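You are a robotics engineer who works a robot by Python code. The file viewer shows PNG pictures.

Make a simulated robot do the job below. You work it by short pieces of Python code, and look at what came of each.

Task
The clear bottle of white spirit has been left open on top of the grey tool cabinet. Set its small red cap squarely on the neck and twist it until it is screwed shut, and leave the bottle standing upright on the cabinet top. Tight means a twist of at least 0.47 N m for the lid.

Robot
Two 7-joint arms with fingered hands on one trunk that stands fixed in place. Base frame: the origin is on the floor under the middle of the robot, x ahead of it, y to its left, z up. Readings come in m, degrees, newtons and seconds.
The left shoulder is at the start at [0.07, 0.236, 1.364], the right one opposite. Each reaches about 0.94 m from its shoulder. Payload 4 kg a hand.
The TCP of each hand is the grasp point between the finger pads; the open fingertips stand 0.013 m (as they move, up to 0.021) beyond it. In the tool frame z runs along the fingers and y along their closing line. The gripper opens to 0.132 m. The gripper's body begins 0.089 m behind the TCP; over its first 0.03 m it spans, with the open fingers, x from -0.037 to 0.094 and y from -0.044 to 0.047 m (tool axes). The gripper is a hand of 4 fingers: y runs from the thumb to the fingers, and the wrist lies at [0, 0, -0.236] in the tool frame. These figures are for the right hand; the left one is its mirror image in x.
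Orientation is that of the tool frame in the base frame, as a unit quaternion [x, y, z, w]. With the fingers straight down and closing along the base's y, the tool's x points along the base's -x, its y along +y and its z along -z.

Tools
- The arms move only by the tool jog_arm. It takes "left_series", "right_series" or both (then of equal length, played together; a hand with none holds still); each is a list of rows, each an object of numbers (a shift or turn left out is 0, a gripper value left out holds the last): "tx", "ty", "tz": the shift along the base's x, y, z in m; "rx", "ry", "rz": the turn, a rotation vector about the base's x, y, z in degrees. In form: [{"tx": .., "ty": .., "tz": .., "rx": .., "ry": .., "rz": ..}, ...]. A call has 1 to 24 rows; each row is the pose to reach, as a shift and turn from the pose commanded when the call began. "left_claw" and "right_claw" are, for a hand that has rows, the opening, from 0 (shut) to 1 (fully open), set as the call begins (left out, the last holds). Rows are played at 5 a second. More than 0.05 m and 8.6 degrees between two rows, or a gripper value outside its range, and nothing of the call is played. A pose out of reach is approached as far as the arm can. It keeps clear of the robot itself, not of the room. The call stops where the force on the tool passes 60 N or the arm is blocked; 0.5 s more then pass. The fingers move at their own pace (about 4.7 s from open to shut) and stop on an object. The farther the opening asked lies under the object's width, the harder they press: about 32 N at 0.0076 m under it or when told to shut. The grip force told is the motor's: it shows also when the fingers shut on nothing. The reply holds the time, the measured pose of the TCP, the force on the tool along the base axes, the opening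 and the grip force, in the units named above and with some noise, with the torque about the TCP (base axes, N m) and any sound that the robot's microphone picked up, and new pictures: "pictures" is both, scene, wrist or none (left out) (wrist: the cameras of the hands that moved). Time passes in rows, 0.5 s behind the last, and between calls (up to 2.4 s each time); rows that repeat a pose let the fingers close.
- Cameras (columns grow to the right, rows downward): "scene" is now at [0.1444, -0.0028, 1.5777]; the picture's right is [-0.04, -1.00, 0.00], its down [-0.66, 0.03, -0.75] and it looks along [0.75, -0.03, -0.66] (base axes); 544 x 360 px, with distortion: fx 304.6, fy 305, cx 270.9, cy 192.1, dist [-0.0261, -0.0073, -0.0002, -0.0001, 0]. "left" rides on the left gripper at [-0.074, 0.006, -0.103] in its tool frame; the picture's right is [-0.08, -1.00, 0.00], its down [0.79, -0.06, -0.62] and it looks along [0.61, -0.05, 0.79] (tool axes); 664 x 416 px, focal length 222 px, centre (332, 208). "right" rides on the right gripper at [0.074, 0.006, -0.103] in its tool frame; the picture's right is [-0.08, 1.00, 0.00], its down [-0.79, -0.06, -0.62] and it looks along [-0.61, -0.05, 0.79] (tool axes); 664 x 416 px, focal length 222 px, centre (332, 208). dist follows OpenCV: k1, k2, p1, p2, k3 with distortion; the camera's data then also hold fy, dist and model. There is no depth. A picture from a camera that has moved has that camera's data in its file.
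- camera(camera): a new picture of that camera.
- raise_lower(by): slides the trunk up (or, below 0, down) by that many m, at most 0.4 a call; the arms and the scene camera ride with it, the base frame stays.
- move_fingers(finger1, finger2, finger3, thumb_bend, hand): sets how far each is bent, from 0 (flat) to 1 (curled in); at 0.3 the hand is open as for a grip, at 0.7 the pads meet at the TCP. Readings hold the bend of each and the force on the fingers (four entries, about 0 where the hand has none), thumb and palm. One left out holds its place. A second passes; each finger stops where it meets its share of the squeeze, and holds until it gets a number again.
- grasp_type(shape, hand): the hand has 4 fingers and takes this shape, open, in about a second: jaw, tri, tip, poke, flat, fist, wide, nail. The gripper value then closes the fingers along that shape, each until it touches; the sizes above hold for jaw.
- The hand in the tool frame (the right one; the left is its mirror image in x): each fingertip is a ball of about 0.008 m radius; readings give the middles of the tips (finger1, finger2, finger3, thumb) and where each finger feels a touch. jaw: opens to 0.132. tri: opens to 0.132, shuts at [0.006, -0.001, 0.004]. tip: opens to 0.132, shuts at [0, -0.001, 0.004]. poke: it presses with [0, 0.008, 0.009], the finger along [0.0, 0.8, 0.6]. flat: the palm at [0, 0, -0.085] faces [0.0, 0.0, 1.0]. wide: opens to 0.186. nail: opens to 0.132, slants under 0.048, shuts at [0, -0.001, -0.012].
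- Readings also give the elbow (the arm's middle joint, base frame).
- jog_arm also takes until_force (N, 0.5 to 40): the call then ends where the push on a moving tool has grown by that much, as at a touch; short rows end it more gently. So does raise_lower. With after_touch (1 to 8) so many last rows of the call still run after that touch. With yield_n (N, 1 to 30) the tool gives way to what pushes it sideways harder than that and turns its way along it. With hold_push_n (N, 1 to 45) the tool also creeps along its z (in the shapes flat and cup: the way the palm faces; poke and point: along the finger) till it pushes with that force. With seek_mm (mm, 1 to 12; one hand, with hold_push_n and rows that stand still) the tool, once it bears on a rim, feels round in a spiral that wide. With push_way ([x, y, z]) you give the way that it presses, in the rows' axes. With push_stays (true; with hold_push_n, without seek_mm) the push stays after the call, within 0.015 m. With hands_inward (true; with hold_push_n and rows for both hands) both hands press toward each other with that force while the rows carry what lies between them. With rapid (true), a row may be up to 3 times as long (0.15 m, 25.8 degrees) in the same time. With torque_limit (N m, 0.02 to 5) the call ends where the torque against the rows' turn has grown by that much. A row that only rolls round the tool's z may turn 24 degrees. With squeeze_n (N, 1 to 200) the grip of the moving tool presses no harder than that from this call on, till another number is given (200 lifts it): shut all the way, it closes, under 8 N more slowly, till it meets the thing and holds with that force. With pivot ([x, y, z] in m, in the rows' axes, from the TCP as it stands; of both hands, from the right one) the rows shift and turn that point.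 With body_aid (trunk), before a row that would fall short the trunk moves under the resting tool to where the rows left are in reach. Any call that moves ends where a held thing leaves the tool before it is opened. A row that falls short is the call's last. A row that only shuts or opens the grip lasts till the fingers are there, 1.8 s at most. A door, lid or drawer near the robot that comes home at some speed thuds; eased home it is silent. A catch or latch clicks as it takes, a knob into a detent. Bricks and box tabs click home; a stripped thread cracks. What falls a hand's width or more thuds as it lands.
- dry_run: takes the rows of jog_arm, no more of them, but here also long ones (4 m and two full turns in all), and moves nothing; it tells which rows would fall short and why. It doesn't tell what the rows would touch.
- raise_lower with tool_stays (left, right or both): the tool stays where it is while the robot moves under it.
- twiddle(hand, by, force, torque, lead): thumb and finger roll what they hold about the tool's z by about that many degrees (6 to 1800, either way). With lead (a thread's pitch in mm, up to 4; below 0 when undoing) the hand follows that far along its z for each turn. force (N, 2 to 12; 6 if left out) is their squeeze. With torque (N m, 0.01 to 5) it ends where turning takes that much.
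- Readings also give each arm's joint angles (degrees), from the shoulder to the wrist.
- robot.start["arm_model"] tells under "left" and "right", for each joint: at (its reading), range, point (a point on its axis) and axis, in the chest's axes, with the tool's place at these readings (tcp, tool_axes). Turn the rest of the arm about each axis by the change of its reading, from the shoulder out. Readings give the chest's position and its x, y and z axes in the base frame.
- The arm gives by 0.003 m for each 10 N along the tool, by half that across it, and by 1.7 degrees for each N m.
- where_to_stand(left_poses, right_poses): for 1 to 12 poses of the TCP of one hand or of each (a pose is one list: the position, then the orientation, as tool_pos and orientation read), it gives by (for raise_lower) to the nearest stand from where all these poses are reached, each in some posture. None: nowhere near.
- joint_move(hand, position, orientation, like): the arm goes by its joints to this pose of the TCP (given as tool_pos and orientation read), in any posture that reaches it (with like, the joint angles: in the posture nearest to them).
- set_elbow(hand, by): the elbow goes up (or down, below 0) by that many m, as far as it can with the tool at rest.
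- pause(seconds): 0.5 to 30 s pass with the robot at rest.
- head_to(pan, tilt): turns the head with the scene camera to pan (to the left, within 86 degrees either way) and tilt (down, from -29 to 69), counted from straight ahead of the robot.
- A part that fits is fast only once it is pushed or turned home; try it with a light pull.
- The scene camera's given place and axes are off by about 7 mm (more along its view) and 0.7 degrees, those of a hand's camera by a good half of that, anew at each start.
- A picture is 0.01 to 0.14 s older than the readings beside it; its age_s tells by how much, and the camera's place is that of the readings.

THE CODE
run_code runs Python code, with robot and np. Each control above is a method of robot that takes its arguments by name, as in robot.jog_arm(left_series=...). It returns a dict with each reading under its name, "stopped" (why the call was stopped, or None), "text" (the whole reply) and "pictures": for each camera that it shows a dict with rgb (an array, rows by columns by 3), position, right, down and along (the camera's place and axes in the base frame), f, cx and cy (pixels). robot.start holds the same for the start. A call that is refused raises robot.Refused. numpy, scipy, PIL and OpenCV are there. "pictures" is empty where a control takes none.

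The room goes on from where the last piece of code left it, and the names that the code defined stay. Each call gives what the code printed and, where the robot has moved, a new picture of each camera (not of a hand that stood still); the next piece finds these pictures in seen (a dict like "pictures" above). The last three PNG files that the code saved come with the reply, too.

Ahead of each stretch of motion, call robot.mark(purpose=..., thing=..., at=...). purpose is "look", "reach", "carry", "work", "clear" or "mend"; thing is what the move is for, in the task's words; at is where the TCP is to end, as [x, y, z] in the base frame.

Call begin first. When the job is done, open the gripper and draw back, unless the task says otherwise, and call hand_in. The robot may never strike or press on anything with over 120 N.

Request:
begin()

```text
The code runs in /workdir/runs/start0.
time: 0.0
left_tool_pos: [0.4738, 0.3002, 1.3022]
left_orientation: [0.0, 1.0, 0.001, -0.001]
left_force: [-0.8, 0.2, -0.1]
left_wrist_torque: [-0.04, 0.01, 0.0]
left_grip_width: 0.1318
left_finger_force: 0.0
left_shape: jaw
left_bend: [0.3, 0.3, 0.3, 0.3]
left_finger forces: [0.0, 0.0, 0.0, 0.0, 0.0, 0.0]
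left_fingertips: [[-0.023, 0.0747, 0.0045], [0.0006, 0.0738, 0.0053], [0.0226, 0.0738, 0.0051], [0.0004, -0.0763, 0.0039]]
left_joint angles: [-19.0, 145.3, 32.4, 108.6, -69.4, 47.7, -126.4]
left_elbow: [0.1919, 0.4221, 1.637]
right_tool_pos: [0.3967, -0.1067, 1.3978]
right_orientation: [0.0, 1.0, -0.001, 0.0]
right_force: [-0.3, 0.0, 0.6]
right_wrist_torque: [0.0, 0.01, 0.0]
right_grip_width: 0.132
right_finger_force: 0.1
right_shape: jaw
right_bend: [0.3, 0.3, 0.3, 0.3]
right_finger forces: [0.0, 0.1, 0.0, 0.0, 0.0, 0.0]
right_fingertips: [[0.023, 0.0748, 0.0054], [0.0, 0.0742, 0.0056], [-0.0225, 0.0745, 0.0051], [0.0005, -0.0749, 0.0037]]
right_joint angles: [156.7, 23.4, -111.5, 106.6, -83.7, 59.6, 74.4]
right_elbow: [0.2104, -0.3496, 1.6621]
trunk travel left (down, up): [-0.844, 0.096]
chest position: [0.0048, 0.0005, 1.3645]
chest axes: [[1.0, 0.0, -0.0027], [0.0, 1.0, -0.0006], [0.0027, 0.0006, 1.0]]
head pan, tilt: [-2.4, 41.2]
at 0 s; pictures: scene, right, left
```

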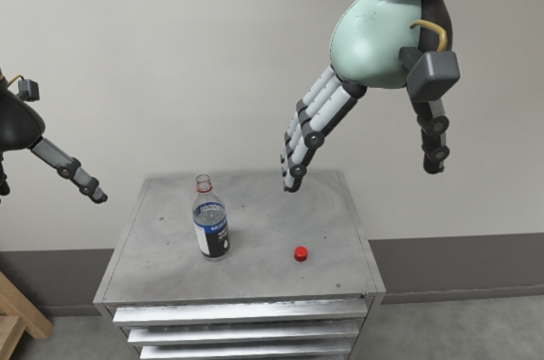

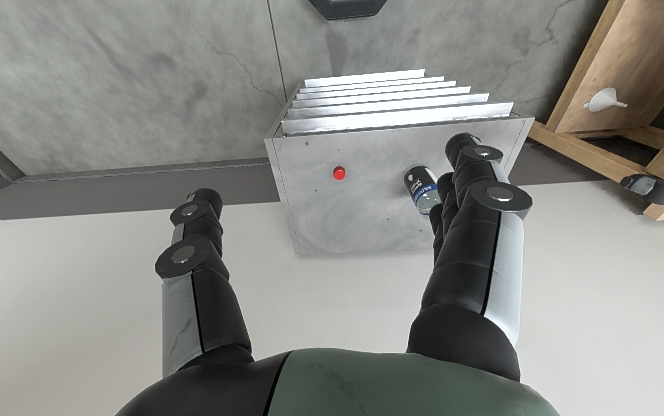

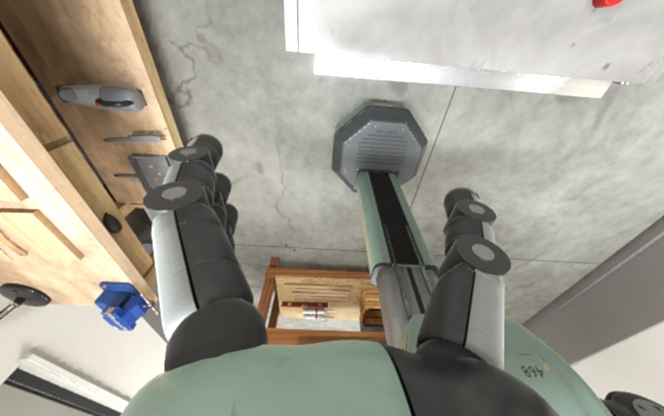

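```python
import cv2, json
from PIL import Image
S=robot.start
print(S.keys())
for k,p in S['pictures'].items():
    print(k,{a:(b if a!='rgb' else b.shape) for a,b in p.items()})
print(json.dumps(S['arm_model'],default=lambda x:np.array(x).tolist()))
def crop(p,box,sc,name):
    im=Image.fromarray(p['rgb'] if isinstance(p,dict) else p).crop(box)
    im=im.resize((im.width*sc,im.height*sc),Image.BICUBIC); im.save(name)
P=S['pictures']
crop(P['scene'],(170,160,330,280),7,'a.png')
crop(P['right'],(310,140,470,240),7,'b.png')
crop(P['left'],(520,0,664,100),7,'c.png')
```

```text
dict_keys(['stopped', 'text', 'time', 'left_tool_pos', 'left_orientation', 'left_force', 'left_wrist_torque', 'left_grip_width', 'left_finger_force', 'left_shape', 'left_bend', 'left_finger forces', 'left_fingertips', 'left_joint angles', 'left_elbow', 'right_tool_pos', 'right_orientation', 'right_force', 'right_wrist_torque', 'right_grip_width', 'right_finger_force', 'right_shape', 'right_bend', 'right_finger forces', 'right_fingertips', 'right_joint angles', 'right_elbow', 'trunk travel left (down, up)', 'chest position', 'chest axes', 'head pan, tilt', 'pictures', 'arm_model'])
scene {'position': array([ 0.1444, -0.0028,  1.5777]), 'right': array([-4.220e-02, -9.991e-01,  7.000e-04]), 'down': array([-0.6605,  0.0273, -0.7503]), 'along': array([ 0.7496, -0.0321, -0.6611]), 'f': 304.6, 'cx': 270.9, 'cy': 192.1, 'fy': 305.0, 'dist': array([-0.0261, -0.0073, -0.0002, -0.0001,  0.    ]), 'model': 'radial', 'age_s': 0.072, 'rgb': (360, 544, 3)}
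right {'position': array([ 0.324 , -0.1022,  1.5018]), 'right': array([ 7.74e-02,  9.97e-01, -5.00e-04]), 'down': array([ 0.7857, -0.0607,  0.6157]), 'along': array([ 0.6138, -0.0481, -0.7879]), 'f': 222.5, 'cx': 332.0, 'cy': 208.0, 'age_s': 0.077, 'rgb': (416, 664, 3)}
left {'position': array([0.5474, 0.3067, 1.405 ]), 'right': array([ 7.75e-02, -9.97e-01, -1.00e-04]), 'down': array([-0.785 , -0.0611,  0.6164]), 'along': array([-0.6146, -0.0477, -0.7875]), 'f': 222.5, 'cx': 332.0, 'cy': 208.0, 'age_s': 0.094, 'rgb': (416, 664, 3)}
{"left": {"at": [-19.0, 145.28, 32.37, 108.57, -69.43, 47.73, -126.44], "range": [[-66.0, 170.0], [-23.0, 147.0], [-147.0, 147.0], [2.0, 144.0], [-84.0, 84.0], [-115.0, 115.0], [-172.0, 172.0]], "point": [[0.0663, 0.1614, 0.0006], [0.0663, 0.2347, 0.0006], [0.094, 0.294, 0.0817], [0.1867, 0.4185, 0.2714], [0.4184, 0.2634, 0.2294], [0.4653, 0.298, 0.1768], [0.4655, 0.298, 0.1218]], "axis": [[0.0, -1.0, -0.0006], [0.9464, 0.0002, -0.3231], [-0.2655, -0.5691, -0.7782], [0.3512, 0.6946, -0.6278], [-0.5377, -0.3993, -0.7426], [-0.5943, 0.8043, -0.0022], [-0.0044, -0.0005, 1.0]], "slides": [false, false, false, false, false, false, false], "tcp": [0.4663, 0.2981, -0.0595], "tool_axes": [[-1.0, -0.0004, -0.0044], [-0.0004, 1.0, 0.0005], [0.0044, 0.0005, -1.0]]}, "right": {"at": [156.73, 23.45, -111.51, 106.63, -83.68, 59.59, 74.39], "range": [[-66.0, 170.0], [-23.0, 147.0], [-147.0, 147.0], [2.0, 144.0], [-84.0, 84.0], [-115.0, 115.0], [-172.0, 172.0]], "point": [[0.0663, -0.1631, 0.0004], [0.0663, -0.2364, 0.0003], [0.1038, -0.2779, 0.0882], [0.2065, -0.348, 0.2995], [0.3224, -0.0912, 0.3119], [0.3878, -0.1094, 0.2725], [0.3881, -0.1093, 0.2175]], "axis": [[0.0, -1.0, -0.0006], [0.9197, 0.0002, -0.3925], [0.3601, -0.3984, 0.8436], [-0.7984, 0.3361,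 0.4996], [0.4831, -0.1376, 0.8647], [0.2693, 0.9631, 0.0028], [0.0051, 0.0015, -1.0]], "slides": [false, false, false, false, false, false, false], "tcp": [0.389, -0.1091, 0.0362], "tool_axes": [[-1.0, 0.0002, -0.0051], [0.0002, 1.0, 0.0015], [0.0051, 0.0015, -1.0]]}}
at 0 s; pictures: a.png, b.png, c.png
```

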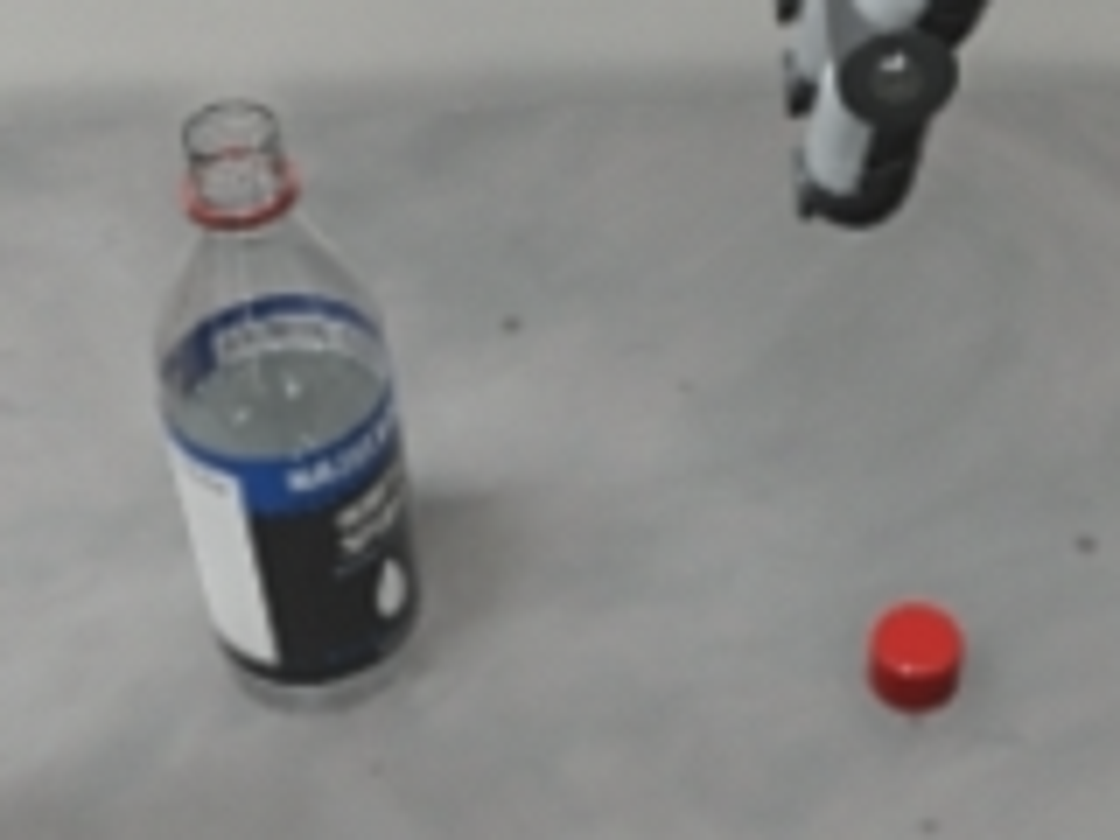

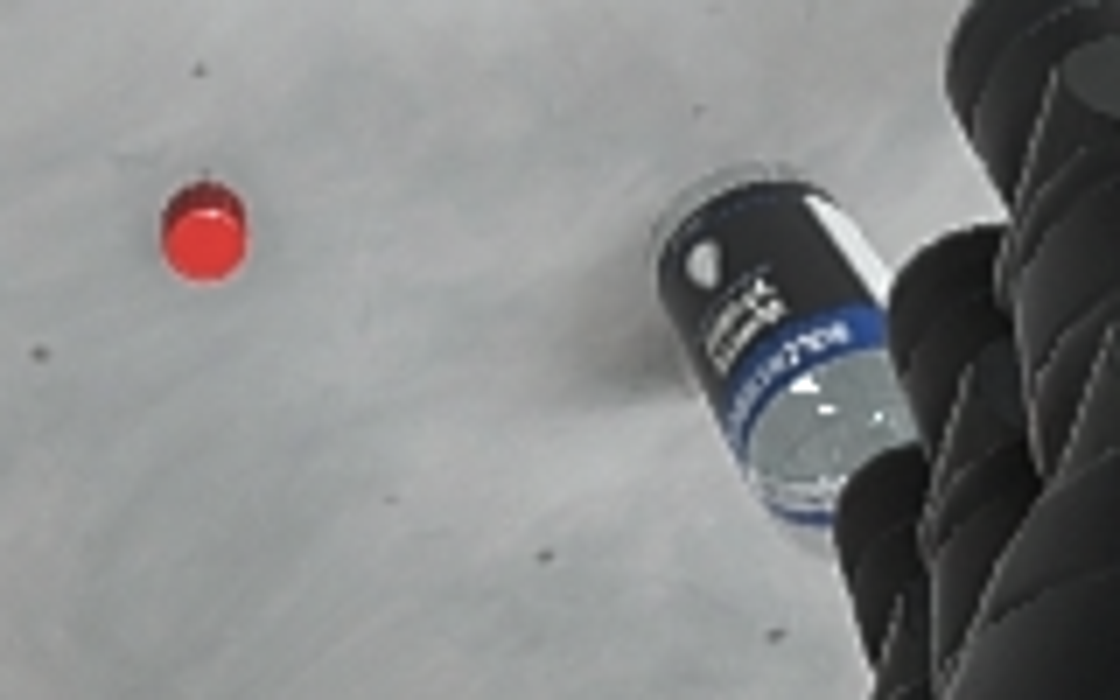

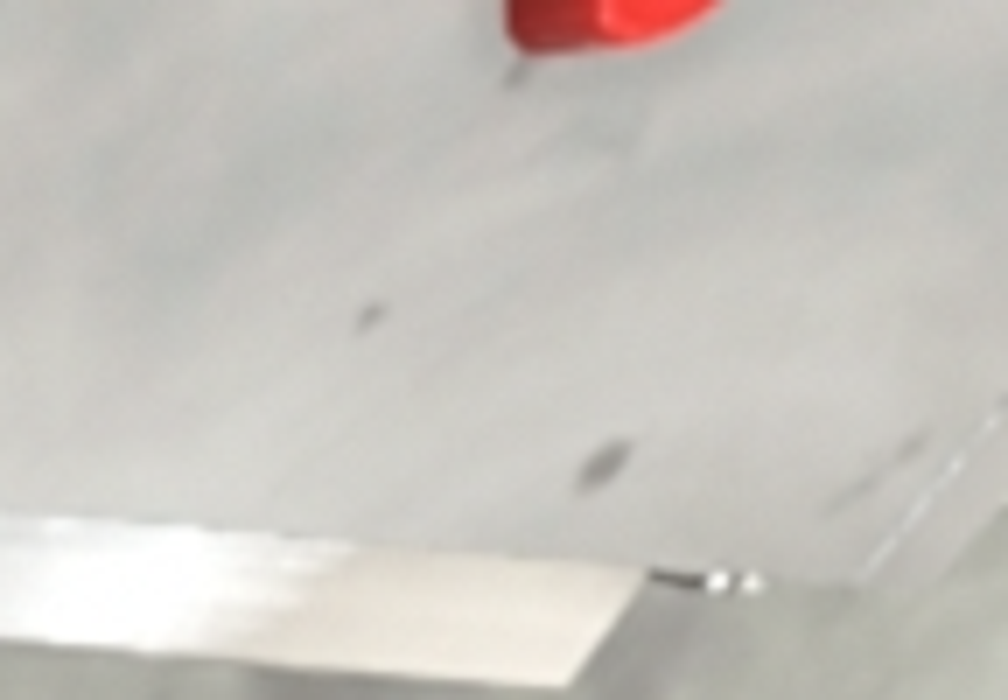

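```python
from scipy.spatial.transform import Rotation as R
from scipy.optimize import least_squares
np.set_printoptions(precision=4,suppress=True,linewidth=160)
def ray(p,u,v):
    if 'dist' in p:
        K=np.array([[p['f'],0,p['cx']],[0,p.get('fy',p['f']),p['cy']],[0,0,1]])
        x,y=cv2.undistortPoints(np.array([[[u,v]]],float),K,np.array(p['dist'],float))[0,0]
    else: x,y=(u-p['cx'])/p['f'],(v-p['cy'])/p['f']
    d=p['along']+x*p['right']+y*p['down']
    return np.array(p['position']),d/np.linalg.norm(d)
def proj(p,X):
    X=np.atleast_2d(X)-p['position']
    z=X@p['along'];x=X@p['right']/z;y=X@p['down']/z
    if 'dist' in p:
        k1,k2,p1,p2,k3=p['dist'];r2=x*x+y*y;s=1+k1*r2+k2*r2*r2+k3*r2**3
        x,y=x*s+2*p1*x*y+p2*(r2+2*x*x),y*s+p1*(r2+2*y*y)+2*p2*x*y
    return np.stack([p['cx']+p['f']*x,p['cy']+p.get('fy',p['f'])*y],-1)
def tri(obs):
    A=np.zeros((3,3));b=np.zeros(3)
    for p,u,v in obs:
        o,d=ray(p,u,v);M=np.eye(3)-np.outer(d,d);A+=M;b+=M@o
    X=np.linalg.solve(A,b)
    return X,[ (proj(p,X)[0]-[u,v]).round(1) for p,u,v in obs]
def onz(p,u,v,z):
    o,d=ray(p,u,v);return o+d*(z-o[2])/d[2]
s,r,l=P['scene'],P['right'],P['left']
print('cap',tri([(s,300.9,251.6),(r,339.3,175.1)]))
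print('FL',tri([(s,94,302),(r,535,117),(l,286,52)]))
print('FR',tri([(s,385,292),(r,265,139),(l,656,84)]))
print('spot1',tri([(s,170+1086/7,160+544/7),(r,310+40/7,140+354/7)]))
print('spot2',tri([(s,170+929/7,160+826/7),(r,310+199/7,140+70/7),(l,520+371/7,316/7)]))
print('spot3',tri([(s,170+512/7,160+324/7),(r,310+545/7,140+556/7)]))
print('spot4',tri([(s,170+918/7,160+720/7),(r,310+205/7,140+174/7),(l,520+515/7,73/7)]))
crop(s,(60,140,420,360),3,'a.png')
crop(r,(240,50,560,280),4,'b.png')
crop(l,(260,0,664,120),3,'c.png')
```

```text
cap (array([ 0.6704, -0.1081,  0.8906]), [array([-0.5, -0.4]), array([-0.5, -0.4])])
FL (array([0.5178, 0.3866, 0.9296]), [array([ 1.9, -1.8]), array([ 1.7, -2.6]), array([-0.9, -1.2])])
FR (array([ 0.5185, -0.291 ,  0.9373]), [array([ 1.2, -4.2]), array([-0.1, -2.1]), array([-5.3,  1. ])])
spot1 (array([ 0.7414, -0.1926,  0.8614]), [array([-0.5, -0.3]), array([-0.4, -0.3])])
spot2 (array([ 0.5642, -0.1023,  0.9336]), [array([ 1.4, -2.7]), array([ 0.6, -2.2]), array([-1.7, -0.2])])
spot3 (array([0.8756, 0.0597, 0.8777]), [array([-0.6, -0.9]), array([-0.6, -0.8])])
spot4 (array([ 0.6088, -0.103 ,  0.9327]), [array([ 1.1, -2.5]), array([ 0.4, -2. ]), array([-1.6, -0.1])])
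at 0 s; pictures: a.png, b.png, c.png
```

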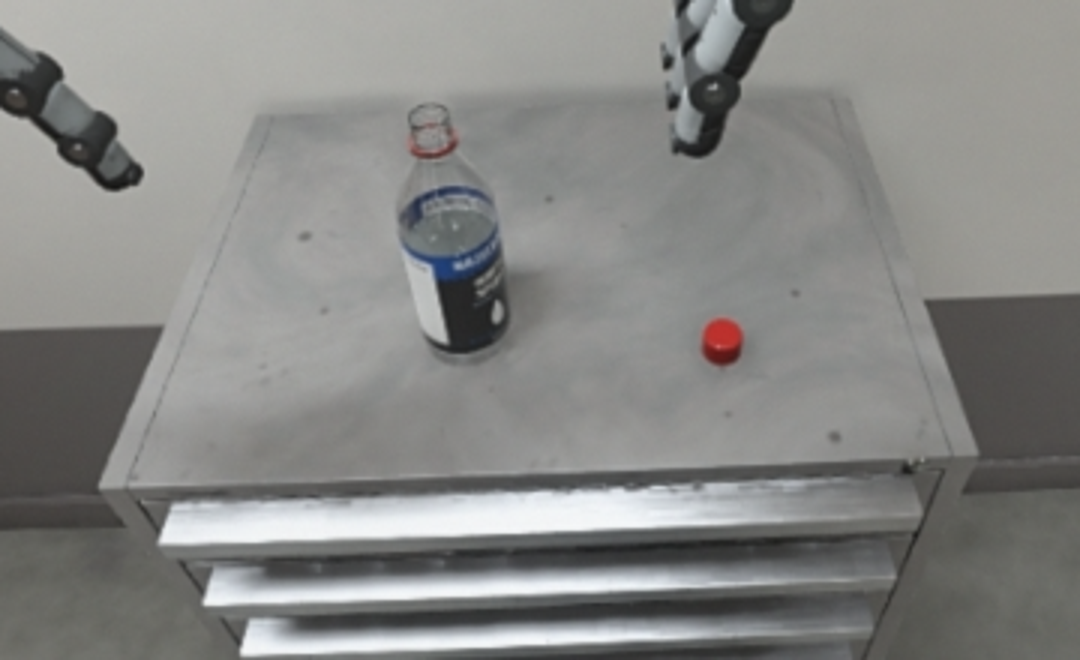

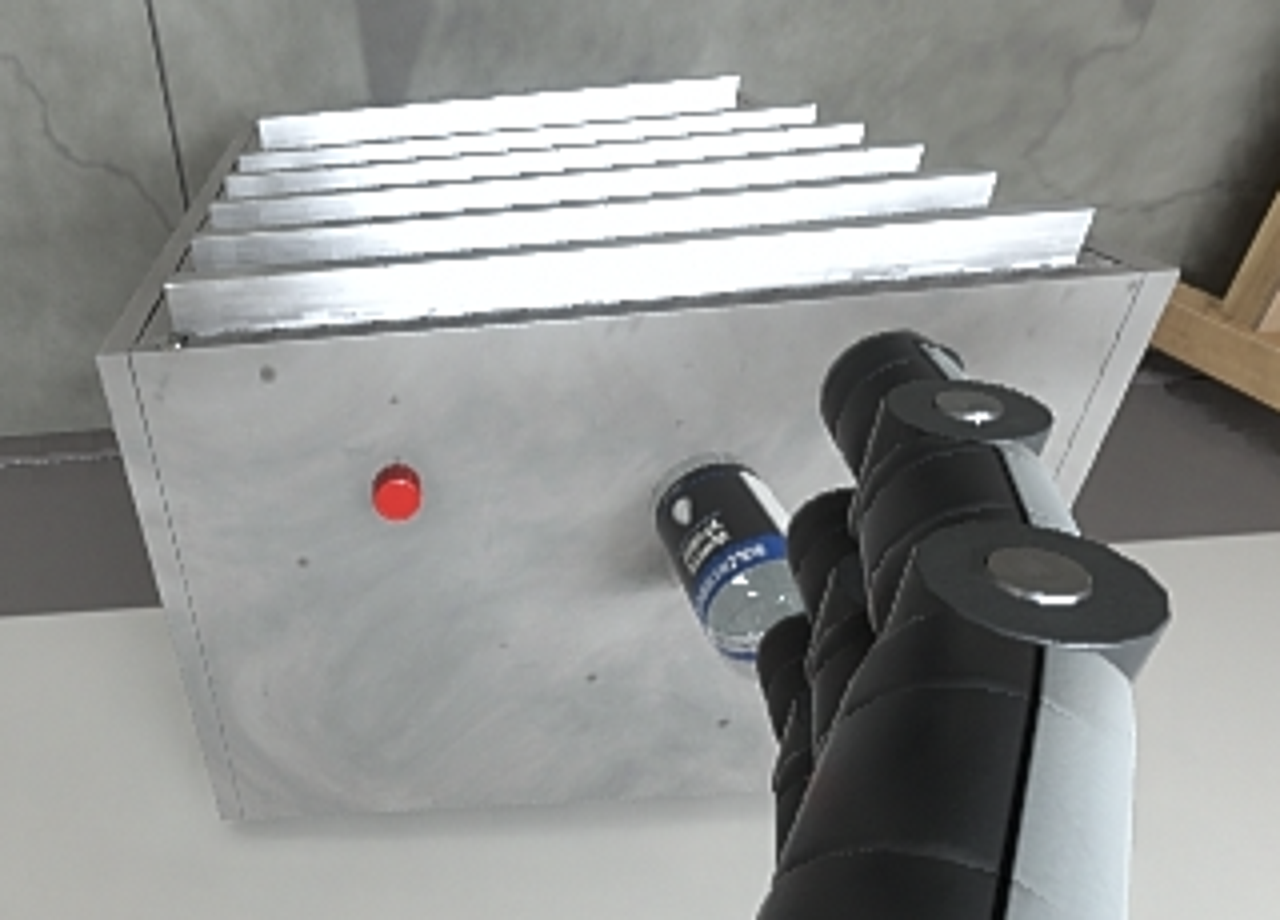

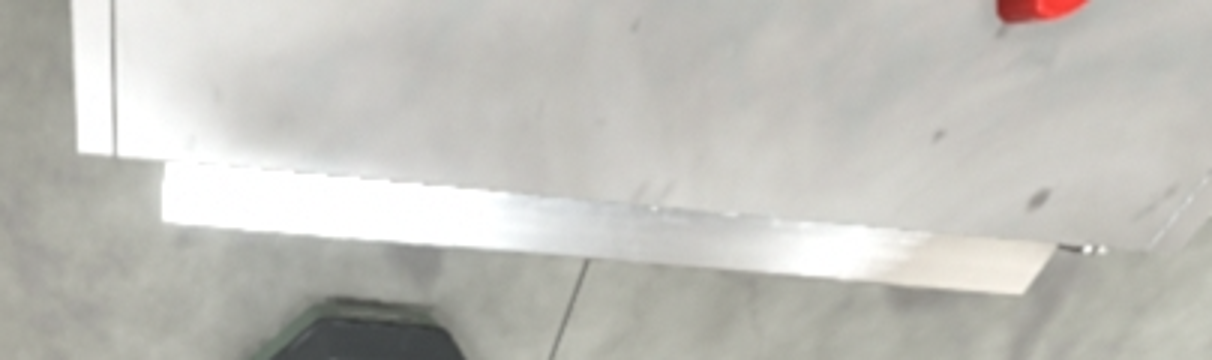

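```python
def avg(cam,n=6):
    ps=[robot.camera(camera=cam) for _ in range(n)]
    ps=[q['pictures'][cam] for q in ps]
    p=dict(ps[-1]); p['rgbf']=np.mean([q['rgb'].astype(float) for q in ps],0); p['rgb']=p['rgbf'].round().astype(np.uint8)
    for k in ('position','right','down','along'): p[k]=np.mean([q[k] for q in ps],0)
    p['cam']=cam
    return p
s0,r0,l0=avg('scene',4),avg('right',4),avg('left',4)
def spot(p,u,v,w=3):
    g=p['rgbf'].mean(2).astype(np.float32)
    d=cv2.medianBlur(g.astype(np.uint8),4*w+1).astype(np.float32)-g
    for _ in range(3):
        i,j=int(v),int(u)
        W=d[i-w:i+w+1,j-w:j+w+1]; W=np.clip(W-0.35*W.max(),0,None)
        yy,xx=np.mgrid[i-w:i+w+1,j-w:j+w+1]+0.5
        u,v=(W*xx).sum()/W.sum(),(W*yy).sum()/W.sum()
    return float(u),float(v)
OBS={}
def add(name,p,u,v,ref=True,w=2,sg=0.3):
    u2,v2=spot(p,u,v,w) if ref else (u,v)
    print(name,p['cam'],round(u2,2),round(v2,2),'moved',round(u2-u,2),round(v2-v,2))
    OBS.setdefault(name,[]).append((p,u2,v2,sg))
add('s1',s0,170+1086/7,160+544/7);add('s1',r0,310+40/7,140+354/7)
add('s2',s0,170+929/7,160+826/7);add('s2',r0,310+199/7,140+70/7);add('s2',l0,520+371/7,316/7,w=3)
add('s3',s0,170+512/7,160+324/7);add('s3',r0,310+545/7,140+556/7)
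add('s5',s0,60+835/3,140+437/3);add('s5',r0,240+267/4,50+374/4);add('s5',l0,520+604/7,465/7,w=5)
add('s6',s0,170+686/7,160+386/7);add('s6',r0,310+391/7,140+498/7)
add('s7',s0,170+378/7,160+769/7);add('s7',r0,310+699/7,140+109/7);add('s7',l0,260+635/3,25/3,w=3)
add('FL',s0,60+99/3,140+488/3,False,sg=0.6);add('FL',r0,240+1179/4,50+269/4,False,sg=0.6);add('FL',l0,260+78/3,153/3,False,sg=0.6)
add('FR',s0,60+978/3,140+456/3,False,sg=0.6);add('FR',r0,240+96/4,50+356/4,False,sg=0.6)
CAL={c:np.zeros(6) for c in ('scene','right','left')}
def fix(p,cal=None):
    e=(cal or CAL)[p['cam']]
    M=np.stack([p['right'],p['down'],p['along']],1)
    q=dict(p);q['position']=p['position']+M@e[:3]
    M2=M@R.from_rotvec(e[3:]).as_matrix()
    q['right'],q['down'],q['along']=M2.T
    return q
SIG={'scene':np.r_[.004,.004,.007,np.radians([.45]*3)],'right':np.r_[.0025,.0025,.004,np.radians([.27]*3)],'left':np.r_[.0025,.0025,.004,np.radians([.27]*3)]}
def ba(zprior=None):
    global CAL,ZT,PT
    names=list(OBS);cams=list(CAL)
    x0=np.r_[np.zeros(18),0.93,np.concatenate([onz(*OBS[n][0][:3],0.93)[:2] for n in names])]
    def res(x):
        cal={c:x[6*i:6*i+6] for i,c in enumerate(cams)}
        o=[cal[c]/SIG[c] for c in cams]
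        for k,n in enumerate(names):
            X=np.r_[x[19+2*k:21+2*k],x[18]]
            for p,u,v,sg in OBS[n]: o.append((proj(fix(p,cal),X)[0]-[u,v])/sg)
        if zprior: o.append([(x[18]-zprior[0])/zprior[1]])
        return np.concatenate(o)
    so=least_squares(res,x0,x_scale=0.01,loss='soft_l1',f_scale=2)
    x=so.x;sd=np.sqrt(np.diag(np.linalg.inv(so.jac.T@so.jac)))
    CAL={c:x[6*i:6*i+6] for i,c in enumerate(cams)};ZT=x[18]
    PT={n:np.r_[x[19+2*k:21+2*k],ZT] for k,n in enumerate(names)}
    for c in cams: print(c,CAL[c][:3]*1000,np.degrees(CAL[c][3:]))
    print('ZT',ZT,sd[18],'res',np.round(so.fun[18:],1));print(PT)
ba()
```

```text
s1 scene 325.23 237.87 moved 0.09 0.15
s1 right 315.75 190.64 moved 0.04 0.07
s2 scene 302.7 278.04 moved -0.01 0.04
s2 right 338.55 150.24 moved 0.12 0.24
s2 left 572.99 45.05 moved -0.01 -0.1
s3 scene 243.11 206.43 moved -0.03 0.14
s3 right 387.98 219.52 moved 0.12 0.09
s5 scene 338.27 285.62 moved -0.07 -0.05
s5 right 306.83 143.64 moved 0.08 0.14
s5 left 606.34 66.47 moved 0.06 0.04
s6 scene 267.93 215.39 moved -0.07 0.25
s6 right 365.9 211.5 moved 0.04 0.36
s7 scene 223.92 270.0 moved -0.08 0.14
s7 right 409.7 155.7 moved -0.15 0.13
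s7 left 471.64 8.9 moved -0.03 0.56
FL scene 93.0 302.67 moved 0.0 0.0
FL right 534.75 117.25 moved 0.0 0.0
FL left 286.0 51.0 moved 0.0 0.0
FR scene 386.0 292.0 moved 0.0 0.0
FR right 264.0 139.0 moved 0.0 0.0
scene [ 1.1972 -1.9712  3.5697] [ 0.4694  0.1578 -0.0663]
right [ 0.3981 -0.9466 -2.7996] [0.2271 0.1055 0.0869]
left [ 0.0459 -0.7369  0.1979] [ 0.0543  0.0159 -0.0808]
ZT 0.9361920751092212 0.005624278711530895 res [-0.2  0.1 -0.2  0.1  0.   0.  -0.  -0.1 -0.  -0.1 -0.1  0.  -0.1  0.   0.1  0.   0.   0.3 -0.   0.1  0.1 -0.3  0.1 -0.3  0.1  0.3  0.  -0.2 -0.  -0.2  0.1
 -0.3  0.4  0.3  0.2  0.2  0.  -0.3  0.  -0.3]
{'s1': array([ 0.6895, -0.1789,  0.9362]), 's2': array([ 0.5656, -0.1019,  0.9362]), 's3': array([0.8236, 0.0491, 0.9362]), 's5': array([ 0.5411, -0.1841,  0.9362]), 's6': array([ 0.7827, -0.0253,  0.9362]), 's7': array([0.5964, 0.0908, 0.9362]), 'FL': array([0.5187, 0.384 , 0.9362]), 'FR': array([ 0.5194, -0.293 ,  0.9362])}
at 0 s; pictures: none, as the robot has not moved
```

```python
crop(s0,(185,168,245,268),11,'a.png')
crop(r0,(395,155,455,225),14,'b.png')
crop(s0,(288,240,314,266),30,'c.png')
```

```text
at 0 s; pictures: a.png, b.png, c.png
```

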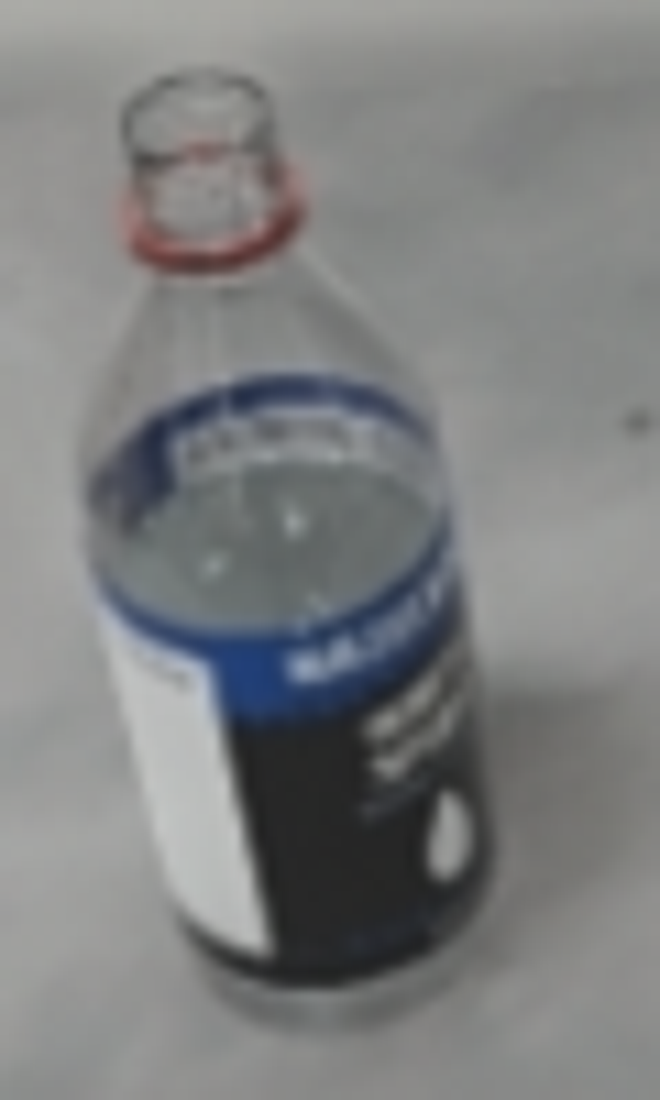

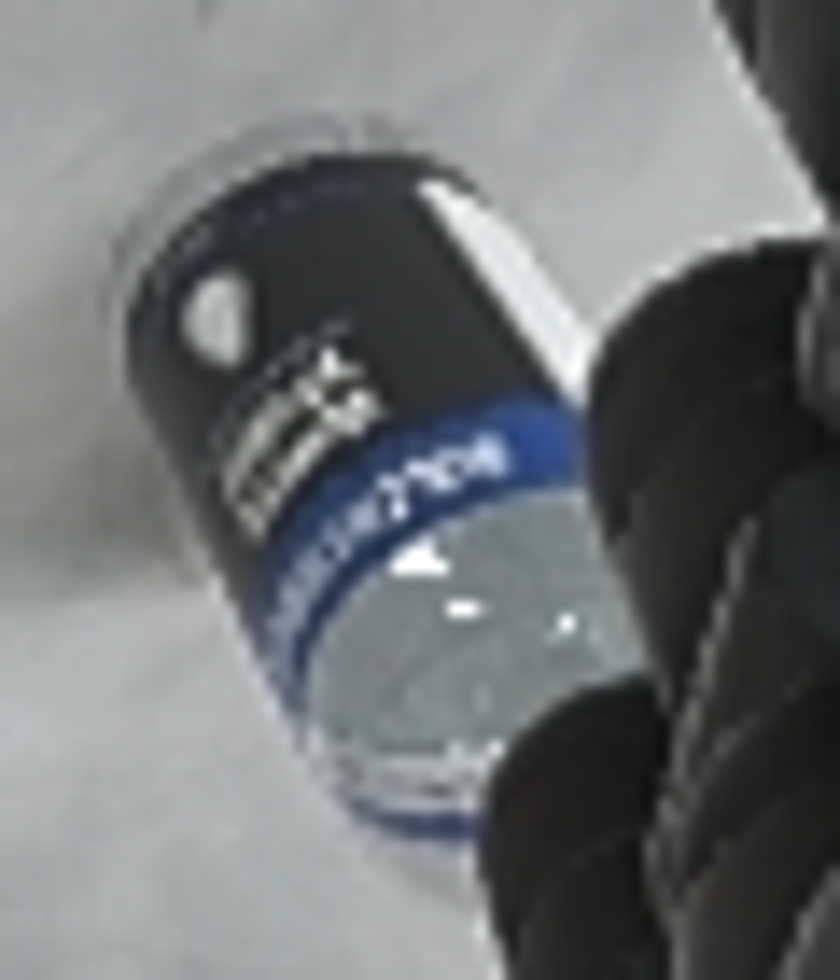

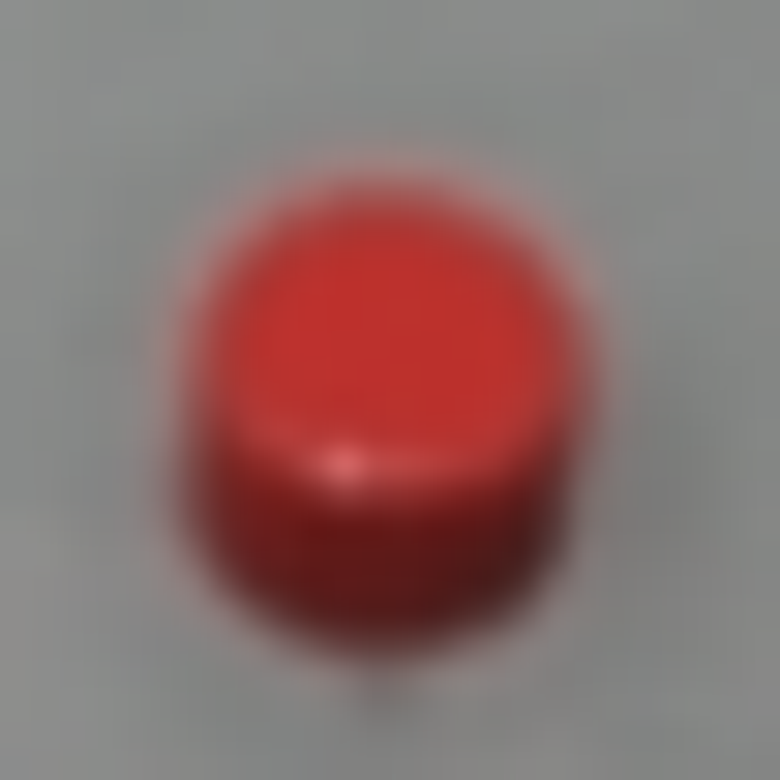

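```python
def cp(o,sc,pts): return np.array(o)+np.array(pts,float)/sc
BO=[(s0,'lt',cp((185,168),11,[(290,372),(200,393),(120,455),(87,525),(120,592),(180,624),(250,634),(340,608),(410,565),(447,500),(420,420),(360,382)])),
(s0,'lb',cp((185,168),11,[(195,948),(240,980),(310,991),(380,978),(440,943),(485,885)])),
(s0,'mo',cp((185,168),11,[(200,69),(150,86),(125,125),(150,160),(200,158),(250,146),(272,112),(250,79)])),
(r0,'lt',cp((395,155),14,[(570,488),(490,505),(420,537),(350,598),(305,690),(320,775),(370,828),(440,842)])),
(r0,'lb',cp((395,155),14,[(125,330),(165,248),(240,183),(340,152),(420,160),(470,185)]))]
def circ_res(p,pts,c,z,rad):
    q=fix(p);return np.array([np.linalg.norm(onz(q,u,v,z)[:2]-c)-rad for u,v in pts])
def fitb():
    def res(x):
        d={'lt':(x[2],x[5]),'lb':(x[3],x[5]),'mo':(x[4],x[6])}
        return np.concatenate([circ_res(p,pts,x[:2],*d[k]) for p,k,pts in BO])*1000
    so=least_squares(res,[0.65,0.12,1.07,0.95,1.17,0.04,0.013]);print(so.x,so.fun.round(1));return so.x
B=fitb()
print('base front',[np.linalg.norm(onz(fix(s0),*q,ZT)[:2]-B[:2]) for q in cp((185,168),11,[(320,1035),(230,1015),(430,1000)])])
pts=cp((288,240),30,[(385,178),(185,350),(590,350),(390,505),(250,225),(530,235)])
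ptb=cp((288,240),30,[(180,500),(240,610),(380,665),(510,615),(572,510)])
so=least_squares(lambda x:1000*np.r_[circ_res(s0,pts,x[:2],x[2],x[3]),circ_res(s0,ptb,x[:2],ZT,x[3])],[0.62,-0.1,0.955,0.016]);print(so.x,so.fun)
```

```text
[0.6566 0.1153 1.0757 0.9567 1.1787 0.0381 0.0142] [ 1.1 -0.1 -2.  -0.4 -0.1  0.2  0.9 -0.8 -0.2 -0.1 -0.1  0.9  0.5  0.9  0.2 -0.3 -0.9 -0.8  0.4 -0.1 -0.4  1.  -1.   0.5 -0.2 -0.3  0.1  0.1  0.4  0.1 -0.2
 -0.3  0.9 -0.4  0.3 -0.   0.3  0.  -0.2  0.1]
base front [np.float64(0.035282353120484305), np.float64(0.03728145856323289), np.float64(0.03456724749911652)]
[ 0.6297 -0.1037  0.9577  0.017 ] [ 0.4442  0.3973 -0.1171  0.1183 -0.4676  0.0672 -0.4007 -0.0472  0.4906 -0.6026  0.1177]
at 0 s; pictures: none, as the robot has not moved
```

```python
AM=S['arm_model']
def fk(hand,q,chest=None,axes=None,full=False):
    m=AM[hand];T=np.eye(4);pts=[]
    for i in range(7):
        a=np.array(m['axis'][i]);a/=np.linalg.norm(a);p=np.array(m['point'][i])
        pts.append(T[:3,:3]@p+T[:3,3])
        Ri=R.from_rotvec(a*np.radians(q[i]-m['at'][i])).as_matrix()
        Ti=np.eye(4);Ti[:3,:3]=Ri;Ti[:3,3]=p-Ri@p;T=T@Ti
    C=np.array(S['chest axes'] if axes is None else axes).T;c=np.array(S['chest position'] if chest is None else chest)
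    pos=c+C@(T[:3,:3]@m['tcp']+T[:3,3]);Rm=C@T[:3,:3]@np.array(m['tool_axes']).T
    return (pos,Rm,[c+C@p for p in pts]) if full else (pos,Rm)
def ik(hand,pos,Rm,q0,chest=None,w=0.002):
    rg=np.array(AM[hand]['range']);q0=np.clip(q0,rg[:,0]+.1,rg[:,1]-.1)
    def res(q):
        p,M=fk(hand,q,chest);return np.r_[(p-pos)*1000,np.degrees(R.from_matrix(M@Rm.T).as_rotvec())*3,(q-q0)*w]
    so=least_squares(res,q0,bounds=(rg[:,0],rg[:,1]));return so.x,np.linalg.norm(so.fun[:6])
RD=R.from_quat([0,1,0,0])
def down(yaw): return R.from_euler('z',yaw,degrees=True)*RD
for pos in ([0.630,-0.104,0.951],[0.657,0.115,1.17],[0.657,0.115,1.205],[0.635,0.09,1.205],[0.6,0.05,1.205]):
    print(pos,robot.where_to_stand(right_poses=[list(pos)+list(down(0).as_quat())])['text'])
    for dz in (0,0.06,-0.1):
        q,e=ik('right',np.array(pos),down(0).as_matrix(),np.array(S['right_joint angles']),np.array(S['chest position'])+[0,0,dz]);print('   ',dz,q.round(0),round(e,2))
def row(d,rv=(0,0,0)): return dict(tx=float(d[0]),ty=float(d[1]),tz=float(d[2]),rx=float(rv[0]),ry=float(rv[1]),rz=float(rv[2]))
p0=np.array(S['right_tool_pos'])
print(robot.dry_run(right_series=[row(np.array(t)-p0) for t in ([0.63,-0.104,1.05],[0.63,-0.104,0.951],[0.63,-0.05,1.21],[0.657,0.115,1.21],[0.657,0.115,1.17])])['text'])
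```

```text
[0.63, -0.104, 0.951] by: -0.1
    0 [ 100.    6. -135.   67.  -52.   25.   66.] 0.0
    0.06 [  93.    4. -137.   61.  -48.   23.   65.] 0.0
    -0.1 [ 111.    8. -132.   73.  -57.   31.   66.] 0.0
[0.657, 0.115, 1.17] by: None
    0 [ 119.  -23. -147.   46.  -38.   62.   90.] 15.73
    0.06 [ 113.  -23. -147.   46.  -38.   57.   89.] 15.34
    -0.1 [ 127.  -23. -147.   43.  -39.   71.   88.] 21.17
[0.657, 0.115, 1.205] by: None
    0 [ 122.  -23. -147.   45.  -38.   66.   90.] 16.86
    0.06 [ 116.  -23. -147.   46.  -38.   60.   90.] 15.35
    -0.1 [ 130.  -23. -147.   42.  -40.   74.   87.] 24.87
[0.635, 0.09, 1.205] by: None
    0 [ 124.  -23. -147.   49.  -43.   67.   86.] 2.34
    0.06 [ 119.  -23. -147.   50.  -42.   61.   87.] 0.46
    -0.1 [ 132.  -23. -147.   44.  -48.   76.   80.] 11.89
[0.6, 0.05, 1.205] by: 0.0
    0 [ 125.  -12. -130.   61.  -64.   52.   73.] 0.0
    0.06 [ 119.  -11. -128.   64.  -62.   44.   76.] 0.0
    -0.1 [ 136.  -18. -142.   55.  -58.   72.   73.] 0.0
right hand would fall short: row 4, 5 (row 4: the arm would meet the robot's body; short by 0.07 m and 0.0 degrees; no clear posture reaches the last pose from here; it does with the tool turned by [15.0, 0.0, 0.0] degrees about the base axes; with body_aid the robot looks for a place from which the rows are in reach)
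right fingertips at the last pose, as now bent (base frame): [[0.632, 0.188, 1.166], [0.655, 0.188, 1.166], [0.678, 0.187, 1.166], [0.655, 0.039, 1.167]]
at 0 s; pictures: scene
```

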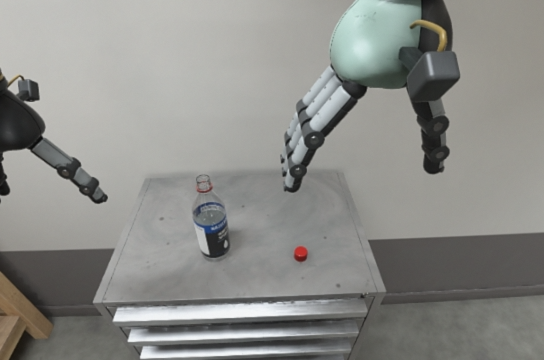

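```python
print('left to cap',robot.where_to_stand(left_poses=[[0.63,-0.104,0.958]+list(down(0).as_quat())])['text'])
def side(a,pitch=0):
    return R.from_euler('z',a,degrees=True)*R.from_euler('y',-90+pitch,degrees=True)*RD
for xy in ([0.63,0.075],[0.615,0.09],[0.62,0.04],[0.62,0.02],[0.61,0.01],[0.62,0.0]):
    rows=[row(np.array(t)-p0,(0,0,yw)) for t,yw in (([0.63,-0.104,1.05],90),([0.63,-0.104,0.958],90),([0.62,-0.09,1.22],170),(xy+[1.22],225),(xy+[1.18],225),(xy+[1.18],100),(xy+[1.18],0),(xy+[1.18],-85))]
    try: print(xy,robot.dry_run(right_series=rows)['text'].split('\n')[0])
    except robot.Refused as e: print(xy,e)
l0p=np.array(S['left_tool_pos']);l0R=R.from_quat(S['left_orientation'])
for a in (-30,-45,-60,-75):
    d=np.array([np.cos(np.radians(a)),np.sin(np.radians(a)),0]);G=np.array([0.657,0.115,1.03])
    rv=np.degrees((side(a)*l0R.inv()).as_rotvec())
    rows=[row(t-l0p,rv) for t in (G-0.14*d+[0,0,0.08],G-0.07*d,G,np.array([0.615,0.01,1.04]),np.array([0.615,0.01,1.03])-0.12*d)]
    o=robot.dry_run(left_series=rows);print(a,o['text'])
print({k:v for k,v in o.items() if k!='text'})
```

```text
left to cap by: None
[0.63, 0.075] right hand would fall short: row 4, 5, 6 (row 4: the arm would meet the robot's body; short by 0.014 m and 5.0 degrees; the last pose is in reach with the trunk moved by 0.05 m; with body_aid the robot looks for a place from which the rows are in reach)
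[0.615, 0.09] right hand would fall short: row 4, 5, 6, 7, 8 (row 4: the arm would meet the robot's body; short by 0.018 m and 6.0 degrees; the last pose is in reach with the trunk moved by 0.05 m; with body_aid the robot looks for a place from which the rows are in reach)
[0.62, 0.04] every row is in reach
[0.62, 0.02] every row is in reach
[0.61, 0.01] every row is in reach
[0.62, 0.0] every row is in reach
-30 left hand would fall short: row 1, 2, 3, 4, 5 (row 1: joint 4 at its end (1 is at the shoulder); short by 0.104 m and 42.0 degrees; another posture of the arm reaches the last pose; with body_aid the robot looks for a place from which the rows are in reach)
left fingertips at the last pose, as now bent (base frame): [[0.551, 0.13, 1.053], [0.551, 0.13, 1.03], [0.551, 0.13, 1.007], [0.475, 0.001, 1.03]]
-45 left hand would fall short: row 1, 2, 3, 4, 5 (row 1: joint 7 at its end (1 is at the shoulder); short by 0.076 m and 33.0 degrees; another posture of the arm reaches the last pose; with body_aid the robot looks for a place from which the rows are in reach)
left fingertips at the last pose, as now bent (base frame): [[0.584, 0.142, 1.053], [0.584, 0.142, 1.03], [0.584, 0.142, 1.007], [0.477, 0.037, 1.03]]
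-60 left hand would fall short: row 1, 2, 3, 4, 5 (row 1: joint 1, 7 at its end (1 is at the shoulder); short by 0.02 m and 8.0 degrees; another posture of the arm reaches the last pose; with body_aid the robot looks for a place from which the rows are in reach)
left fingertips at the last pose, as now bent (base frame): [[0.62, 0.145, 1.053], [0.62, 0.145, 1.03], [0.62, 0.145, 1.007], [0.489, 0.071, 1.03]]
-75 left hand would fall short: row 1, 2, 3, 4, 5 (row 1: joint 1 at its end (1 is at the shoulder); short by 0.037 m and 17.0 degrees; another posture of the arm reaches the last pose; with body_aid the robot looks for a place from which the rows are in reach)
left fingertips at the last pose, as now bent (base frame): [[0.655, 0.139, 1.053], [0.655, 0.139, 1.03], [0.655, 0.139, 1.007], [0.51, 0.101, 1.03]]
{'stopped': None, 'left hand would fall short': 'row 1, 2, 3, 4, 5 (row 1: joint 1 at its end (1 is at the shoulder); short by 0.037 m and 17.0 degrees; another posture of the arm reaches the last pose; with body_aid the robot looks for a place from which the rows are in reach)', 'left fingertips at the last pose, as now bent (base frame)': [[0.655, 0.139, 1.053], [0.655, 0.139, 1.03], [0.655, 0.139, 1.007], [0.51, 0.101, 1.03]], 'pictures': {}}
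at 0 s; pictures: scene
```

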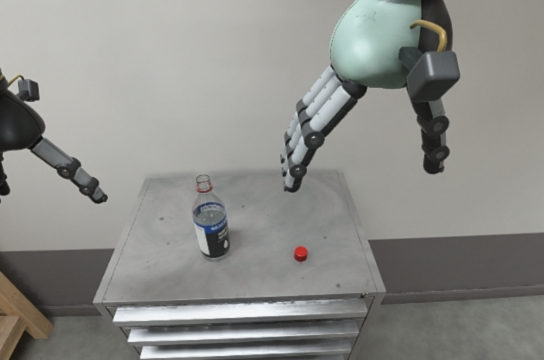

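```python
ql0=np.array(S['left_joint angles']);rg=np.array(AM['left']['range'])
rng=np.random.default_rng(0)
G=np.array([0.657,0.115,1.035]);W=np.array([0.62,0.02,1.035])
def dirn(a,pitch=0): return side(a,pitch).apply([0,0,1])
for a,pt in ((-45,0),(-60,0),(-60,15),(-75,0)):
    d=dirn(a);pre=G-0.14*d+[0,0,0.09];sols=[]
    for k in range(25):
        q0=ql0 if k==0 else rng.uniform(rg[:,0],rg[:,1])
        q,e=ik('left',pre,side(a,pt).as_matrix(),q0)
        if e<0.5:
            q2,e2=ik('left',G,side(a,pt).as_matrix(),q);q3,e3=ik('left',W,side(a,pt).as_matrix(),q2)
            sols.append((np.abs(q-ql0).max(),q,q3,e2,e3))
    sols.sort(key=lambda t:t[0]);print(a,pt,pre)
    for m,q,q3,e2,e3 in sols[:9]:
        path=np.array([fk('left',ql0+(q-ql0)*t)[0] for t in np.linspace(0,1,21)])
        print('  ',round(m),q.round(0),'elbow',fk('left',q,full=True)[2][3].round(2),'W',q3.round(0),round(e2,1),round(e3,1),'len',np.linalg.norm(np.diff(path,axis=0),axis=1).sum().round(2))
```

```text
-45 0 [0.558 0.214 1.125]
   253 [ -9.  31.  14. 115. -46.  11. 127.] elbow [0.06 0.42 1.07] W [  3.  11. -11.  97. -33.  -0. 104.] 0.0 0.0 len 0.3
   256 [-10.  37.   9. 115. -38.  13. 130.] elbow [0.05 0.45 1.09] W [  4.  16. -16.  98. -28.   1. 108.] 0.0 0.0 len 0.29
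   265 [-12.  54.  -5. 116. -14.  16. 139.] elbow [0.06 0.52 1.16] W [  9.  26. -31.  99. -13.   4. 117.] 0.0 0.0 len 0.28
   287 [  91.   72. -143.  115.   46.   11.  161.] elbow [0.2  0.56 1.34] W [  69.   37. -128.   95.   54.   -9.  160.] 0.0 0.0 len 0.51
-60 0 [0.587  0.2362 1.125 ]
   242 [ 12.  30.  16.  90. -74.  20. 116.] elbow [0.16 0.42 1.08] W [ 13.  10.  -3.  84. -58.   6. 102.] 0.0 0.0 len 0.41
   245 [ 10.  34.  12.  92. -68.  24. 118.] elbow [0.15 0.44 1.09] W [ 13.  14.  -8.  85. -53.   8. 105.] 0.0 0.0 len 0.4
   246 [ 10.  36.  10.  92. -66.  25. 119.] elbow [0.15 0.44 1.1 ] W [ 14.  15. -10.  86. -51.   9. 106.] 0.0 0.0 len 0.39
   250 [  8.  42.   3.  94. -56.  30. 124.] elbow [0.14 0.47 1.12] W [ 15.  21. -17.  87. -44.  13. 111.] 0.0 0.0 len 0.37
   255 [  7.  48.  -3.  96. -46.  33. 129.] elbow [0.13 0.49 1.14] W [ 16.  25. -24.  88. -37.  16. 115.] 0.0 0.0 len 0.35
   276 [ 19.  68. -40.  99.  -5.  39. 149.] elbow [0.14 0.55 1.23] W [ 29.  40. -56.  90.  -6.  21. 134.] 0.0 0.0 len 0.35
   289 [ 54.  73. -88.  98.  20.  38. 162.] elbow [0.18 0.56 1.29] W [ 51.  44. -91.  90.  21.  19. 151.] 0.0 0.0 len 0.45
   289 [ 55.  73. -90.  98.  21.  38. 163.] elbow [0.18 0.56 1.29] W [ 51.  44. -92.  89.  22.  19. 152.] 0.0 0.0 len 0.45
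   289 [ 56.  73. -90.  98.  21.  38. 163.] elbow [0.18 0.56 1.29] W [ 51.  44. -93.  89.  22.  19. 152.] 0.0 0.0 len 0.45
-60 15 [0.587  0.2362 1.125 ]
   132 [ -60.  136.   -5.   99.   63.   17. -172.] elbow [0.3  0.48 1.46] W [ -66.  147.   24.  110.   25.   -5. -172.] 55.4 70.2 len 0.28
   142 [ -62.  143.  -12.   98.   72.   12. -168.] elbow [0.33 0.45 1.47] W [ -66.  147.   24.  110.   25.   -5. -172.] 55.4 70.2 len 0.29
   251 [ 17.  31.  17.  95. -84.   5. 124.] elbow [0.19 0.42 1.09] W [ 16.  11.  -3.  92. -64. -14. 111.] 0.0 0.0 len 0.45
   251 [ 17.  31.  17.  95. -84.   5. 124.] elbow [0.19 0.42 1.09] W [ 16.  11.  -3.  92. -64. -14. 111.] 0.0 0.0 len 0.45
   254 [ 15.  39.  10.  98. -74.  12. 127.] elbow [0.17 0.46 1.11] W [ 17.  18. -11.  93. -56.  -9. 116.] 0.0 0.0 len 0.41
   257 [ 13.  45.   3.  99. -65.  16. 131.] elbow [0.16 0.48 1.14] W [ 18.  23. -18.  94. -50.  -5. 120.] 0.0 0.0 len 0.39
   258 [ 13.  47.   2.  99. -63.  17. 131.] elbow [0.16 0.49 1.14] W [ 19.  24. -19.  94. -49.  -5. 120.] 0.0 0.0 len 0.39
   260 [ 13.  51.  -3. 100. -56.  20. 134.] elbow [0.15 0.51 1.16] W [ 20.  27. -24.  95. -45.  -2. 123.] 0.0 0.0 len 0.38
   283 [ 56.  77. -77. 104.  -7.  30. 156.] elbow [0.16 0.57 1.31] W [ 53.  48. -82.  98.  -3.   7. 150.] 0.0 0.0 len 0.46
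-75 0 [0.6208 0.2502 1.125 ]
   148 [  74.   58. -115.   70.   47.   59. -172.] elbow [0.27 0.52 1.29] W [  77.   27. -143.   68.   63.   24. -172.] 0.0 0.0 len 0.58
   148 [  74.   58. -115.   70.   47.   59. -172.] elbow [0.27 0.52 1.29] W [  77.   27. -143.   68.   63.   24. -172.] 0.0 0.0 len 0.58
   148 [  74.   58. -115.   70.   47.   59. -172.] elbow [0.27 0.52 1.29] W [  77.   27. -143.   68.   63.   24. -172.] 0.0 0.0 len 0.58
   150 [  74.   58. -117.   70.   50.   59. -170.] elbow [0.27 0.51 1.29] W [  77.   27. -143.   68.   63.   24. -172.] 0.0 0.0 len 0.58
   159 [  78.   54. -127.   66.   62.   55. -161.] elbow [0.28 0.5  1.3 ] W [  77.   27. -143.   68.   63.   24. -172.] 0.0 0.0 len 0.62
   160 [  78.   54. -128.   65.   63.   55. -161.] elbow [0.29 0.5  1.3 ] W [  77.   27. -143.   68.   63.   24. -172.] 0.0 0.0 len 0.63
   224 [ 40.  42. -18.  56. -84.  43.  98.] elbow [0.27 0.46 1.18] W [ 29.  21. -20.  68. -63.  24. 103.] 0.0 0.0 len 0.6
   224 [ 40.  42. -18.  56. -84.  43.  98.] elbow [0.27 0.46 1.18] W [ 29.  21. -20.  68. -63.  24. 103.] 0.0 0.0 len 0.6
   224 [ 40.  42. -18.  56. -84.  43.  98.] elbow [0.27 0.46 1.18] W [ 29.  21. -20.  68. -63.  24. 103.] 0.0 0.0 len 0.6
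at 0 s; pictures: none, as the robot has not moved
```

```python
A=-45;d=dirn(A);pre=G-0.15*d+[0,0,0.085]
qL,e=ik('left',pre,side(A).as_matrix(),np.array([-10,40,7,115,-35,13,131.]));print(pre,qL,e)
hp=np.array([[x,y,z] for x in(-.04,.04) for y in(-.085,0,.085) for z in(-.138,-.06,.013)]+[[-.1,0,-.1],[0,0,-.236]])
for t in np.linspace(0,1,11):
    p,M,pts=fk('left',ql0+(qL-ql0)*t,full=True);H=p+hp@M.T
    dd=np.hypot(np.clip(np.linalg.norm(H[:,:2]-B[:2],axis=1)-0.038,0,None),np.clip(H[:,2]-1.18,0,None))
    print(round(t,1),p.round(3),'z',M[:,2].round(2),'clear',dd.min().round(3),'minz',H[:,2].min().round(3),'elbow',pts[3].round(2))
print('bench edge',[onz(fix(l0),130,0,z).round(2) for z in (0.2,0.9)],[onz(fix(l0),130,300,z).round(2) for z in (0.9,1.0)])
```

```text
[0.5509 0.2211 1.12  ] [-12.7966  39.4744   8.7334 115.3431 -34.336   14.64   130.6755] 5.330980176870095e-06
0.0 [0.471 0.298 1.304] z [ 0.  0. -1.] clear 0.176 minz 1.29 elbow [0.19 0.42 1.64]
0.1 [0.48  0.318 1.283] z [ 0.06 -0.16 -0.99] clear 0.174 minz 1.255 elbow [0.18 0.47 1.6 ]
0.2 [0.487 0.332 1.259] z [ 0.12 -0.31 -0.94] clear 0.174 minz 1.217 elbow [0.16 0.51 1.55]
0.3 [0.494 0.338 1.234] z [ 0.19 -0.44 -0.88] clear 0.178 minz 1.186 elbow [0.14 0.55 1.5 ]
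0.4 [0.5   0.338 1.207] z [ 0.26 -0.56 -0.79] clear 0.199 minz 1.172 elbow [0.12 0.57 1.44]
0.5 [0.507 0.331 1.183] z [ 0.34 -0.66 -0.67] clear 0.187 minz 1.118 elbow [0.11 0.58 1.38]
0.6 [0.514 0.318 1.16 ] z [ 0.42 -0.72 -0.55] clear 0.158 minz 1.075 elbow [0.09 0.58 1.32]
0.7 [0.522 0.299 1.142] z [ 0.5  -0.76 -0.41] clear 0.148 minz 1.057 elbow [0.07 0.57 1.26]
0.8 [0.531 0.275 1.129] z [ 0.57 -0.77 -0.27] clear 0.133 minz 1.035 elbow [0.06 0.54 1.2 ]
0.9 [0.54  0.249 1.121] z [ 0.64 -0.75 -0.13] clear 0.124 minz 1.041 elbow [0.05 0.51 1.15]
1.0 [0.551 0.221 1.12 ] z [ 0.71 -0.71  0.  ] clear 0.098 minz 1.08 elbow [0.04 0.46 1.1 ]
bench edge [array([0.59, 1.12, 0.2 ]), array([0.57, 0.65, 0.9 ])] [array([-0.41,  1.09,  0.9 ]), array([-0.22,  0.94,  1.  ])]
at 0 s; pictures: none, as the robot has not moved
```

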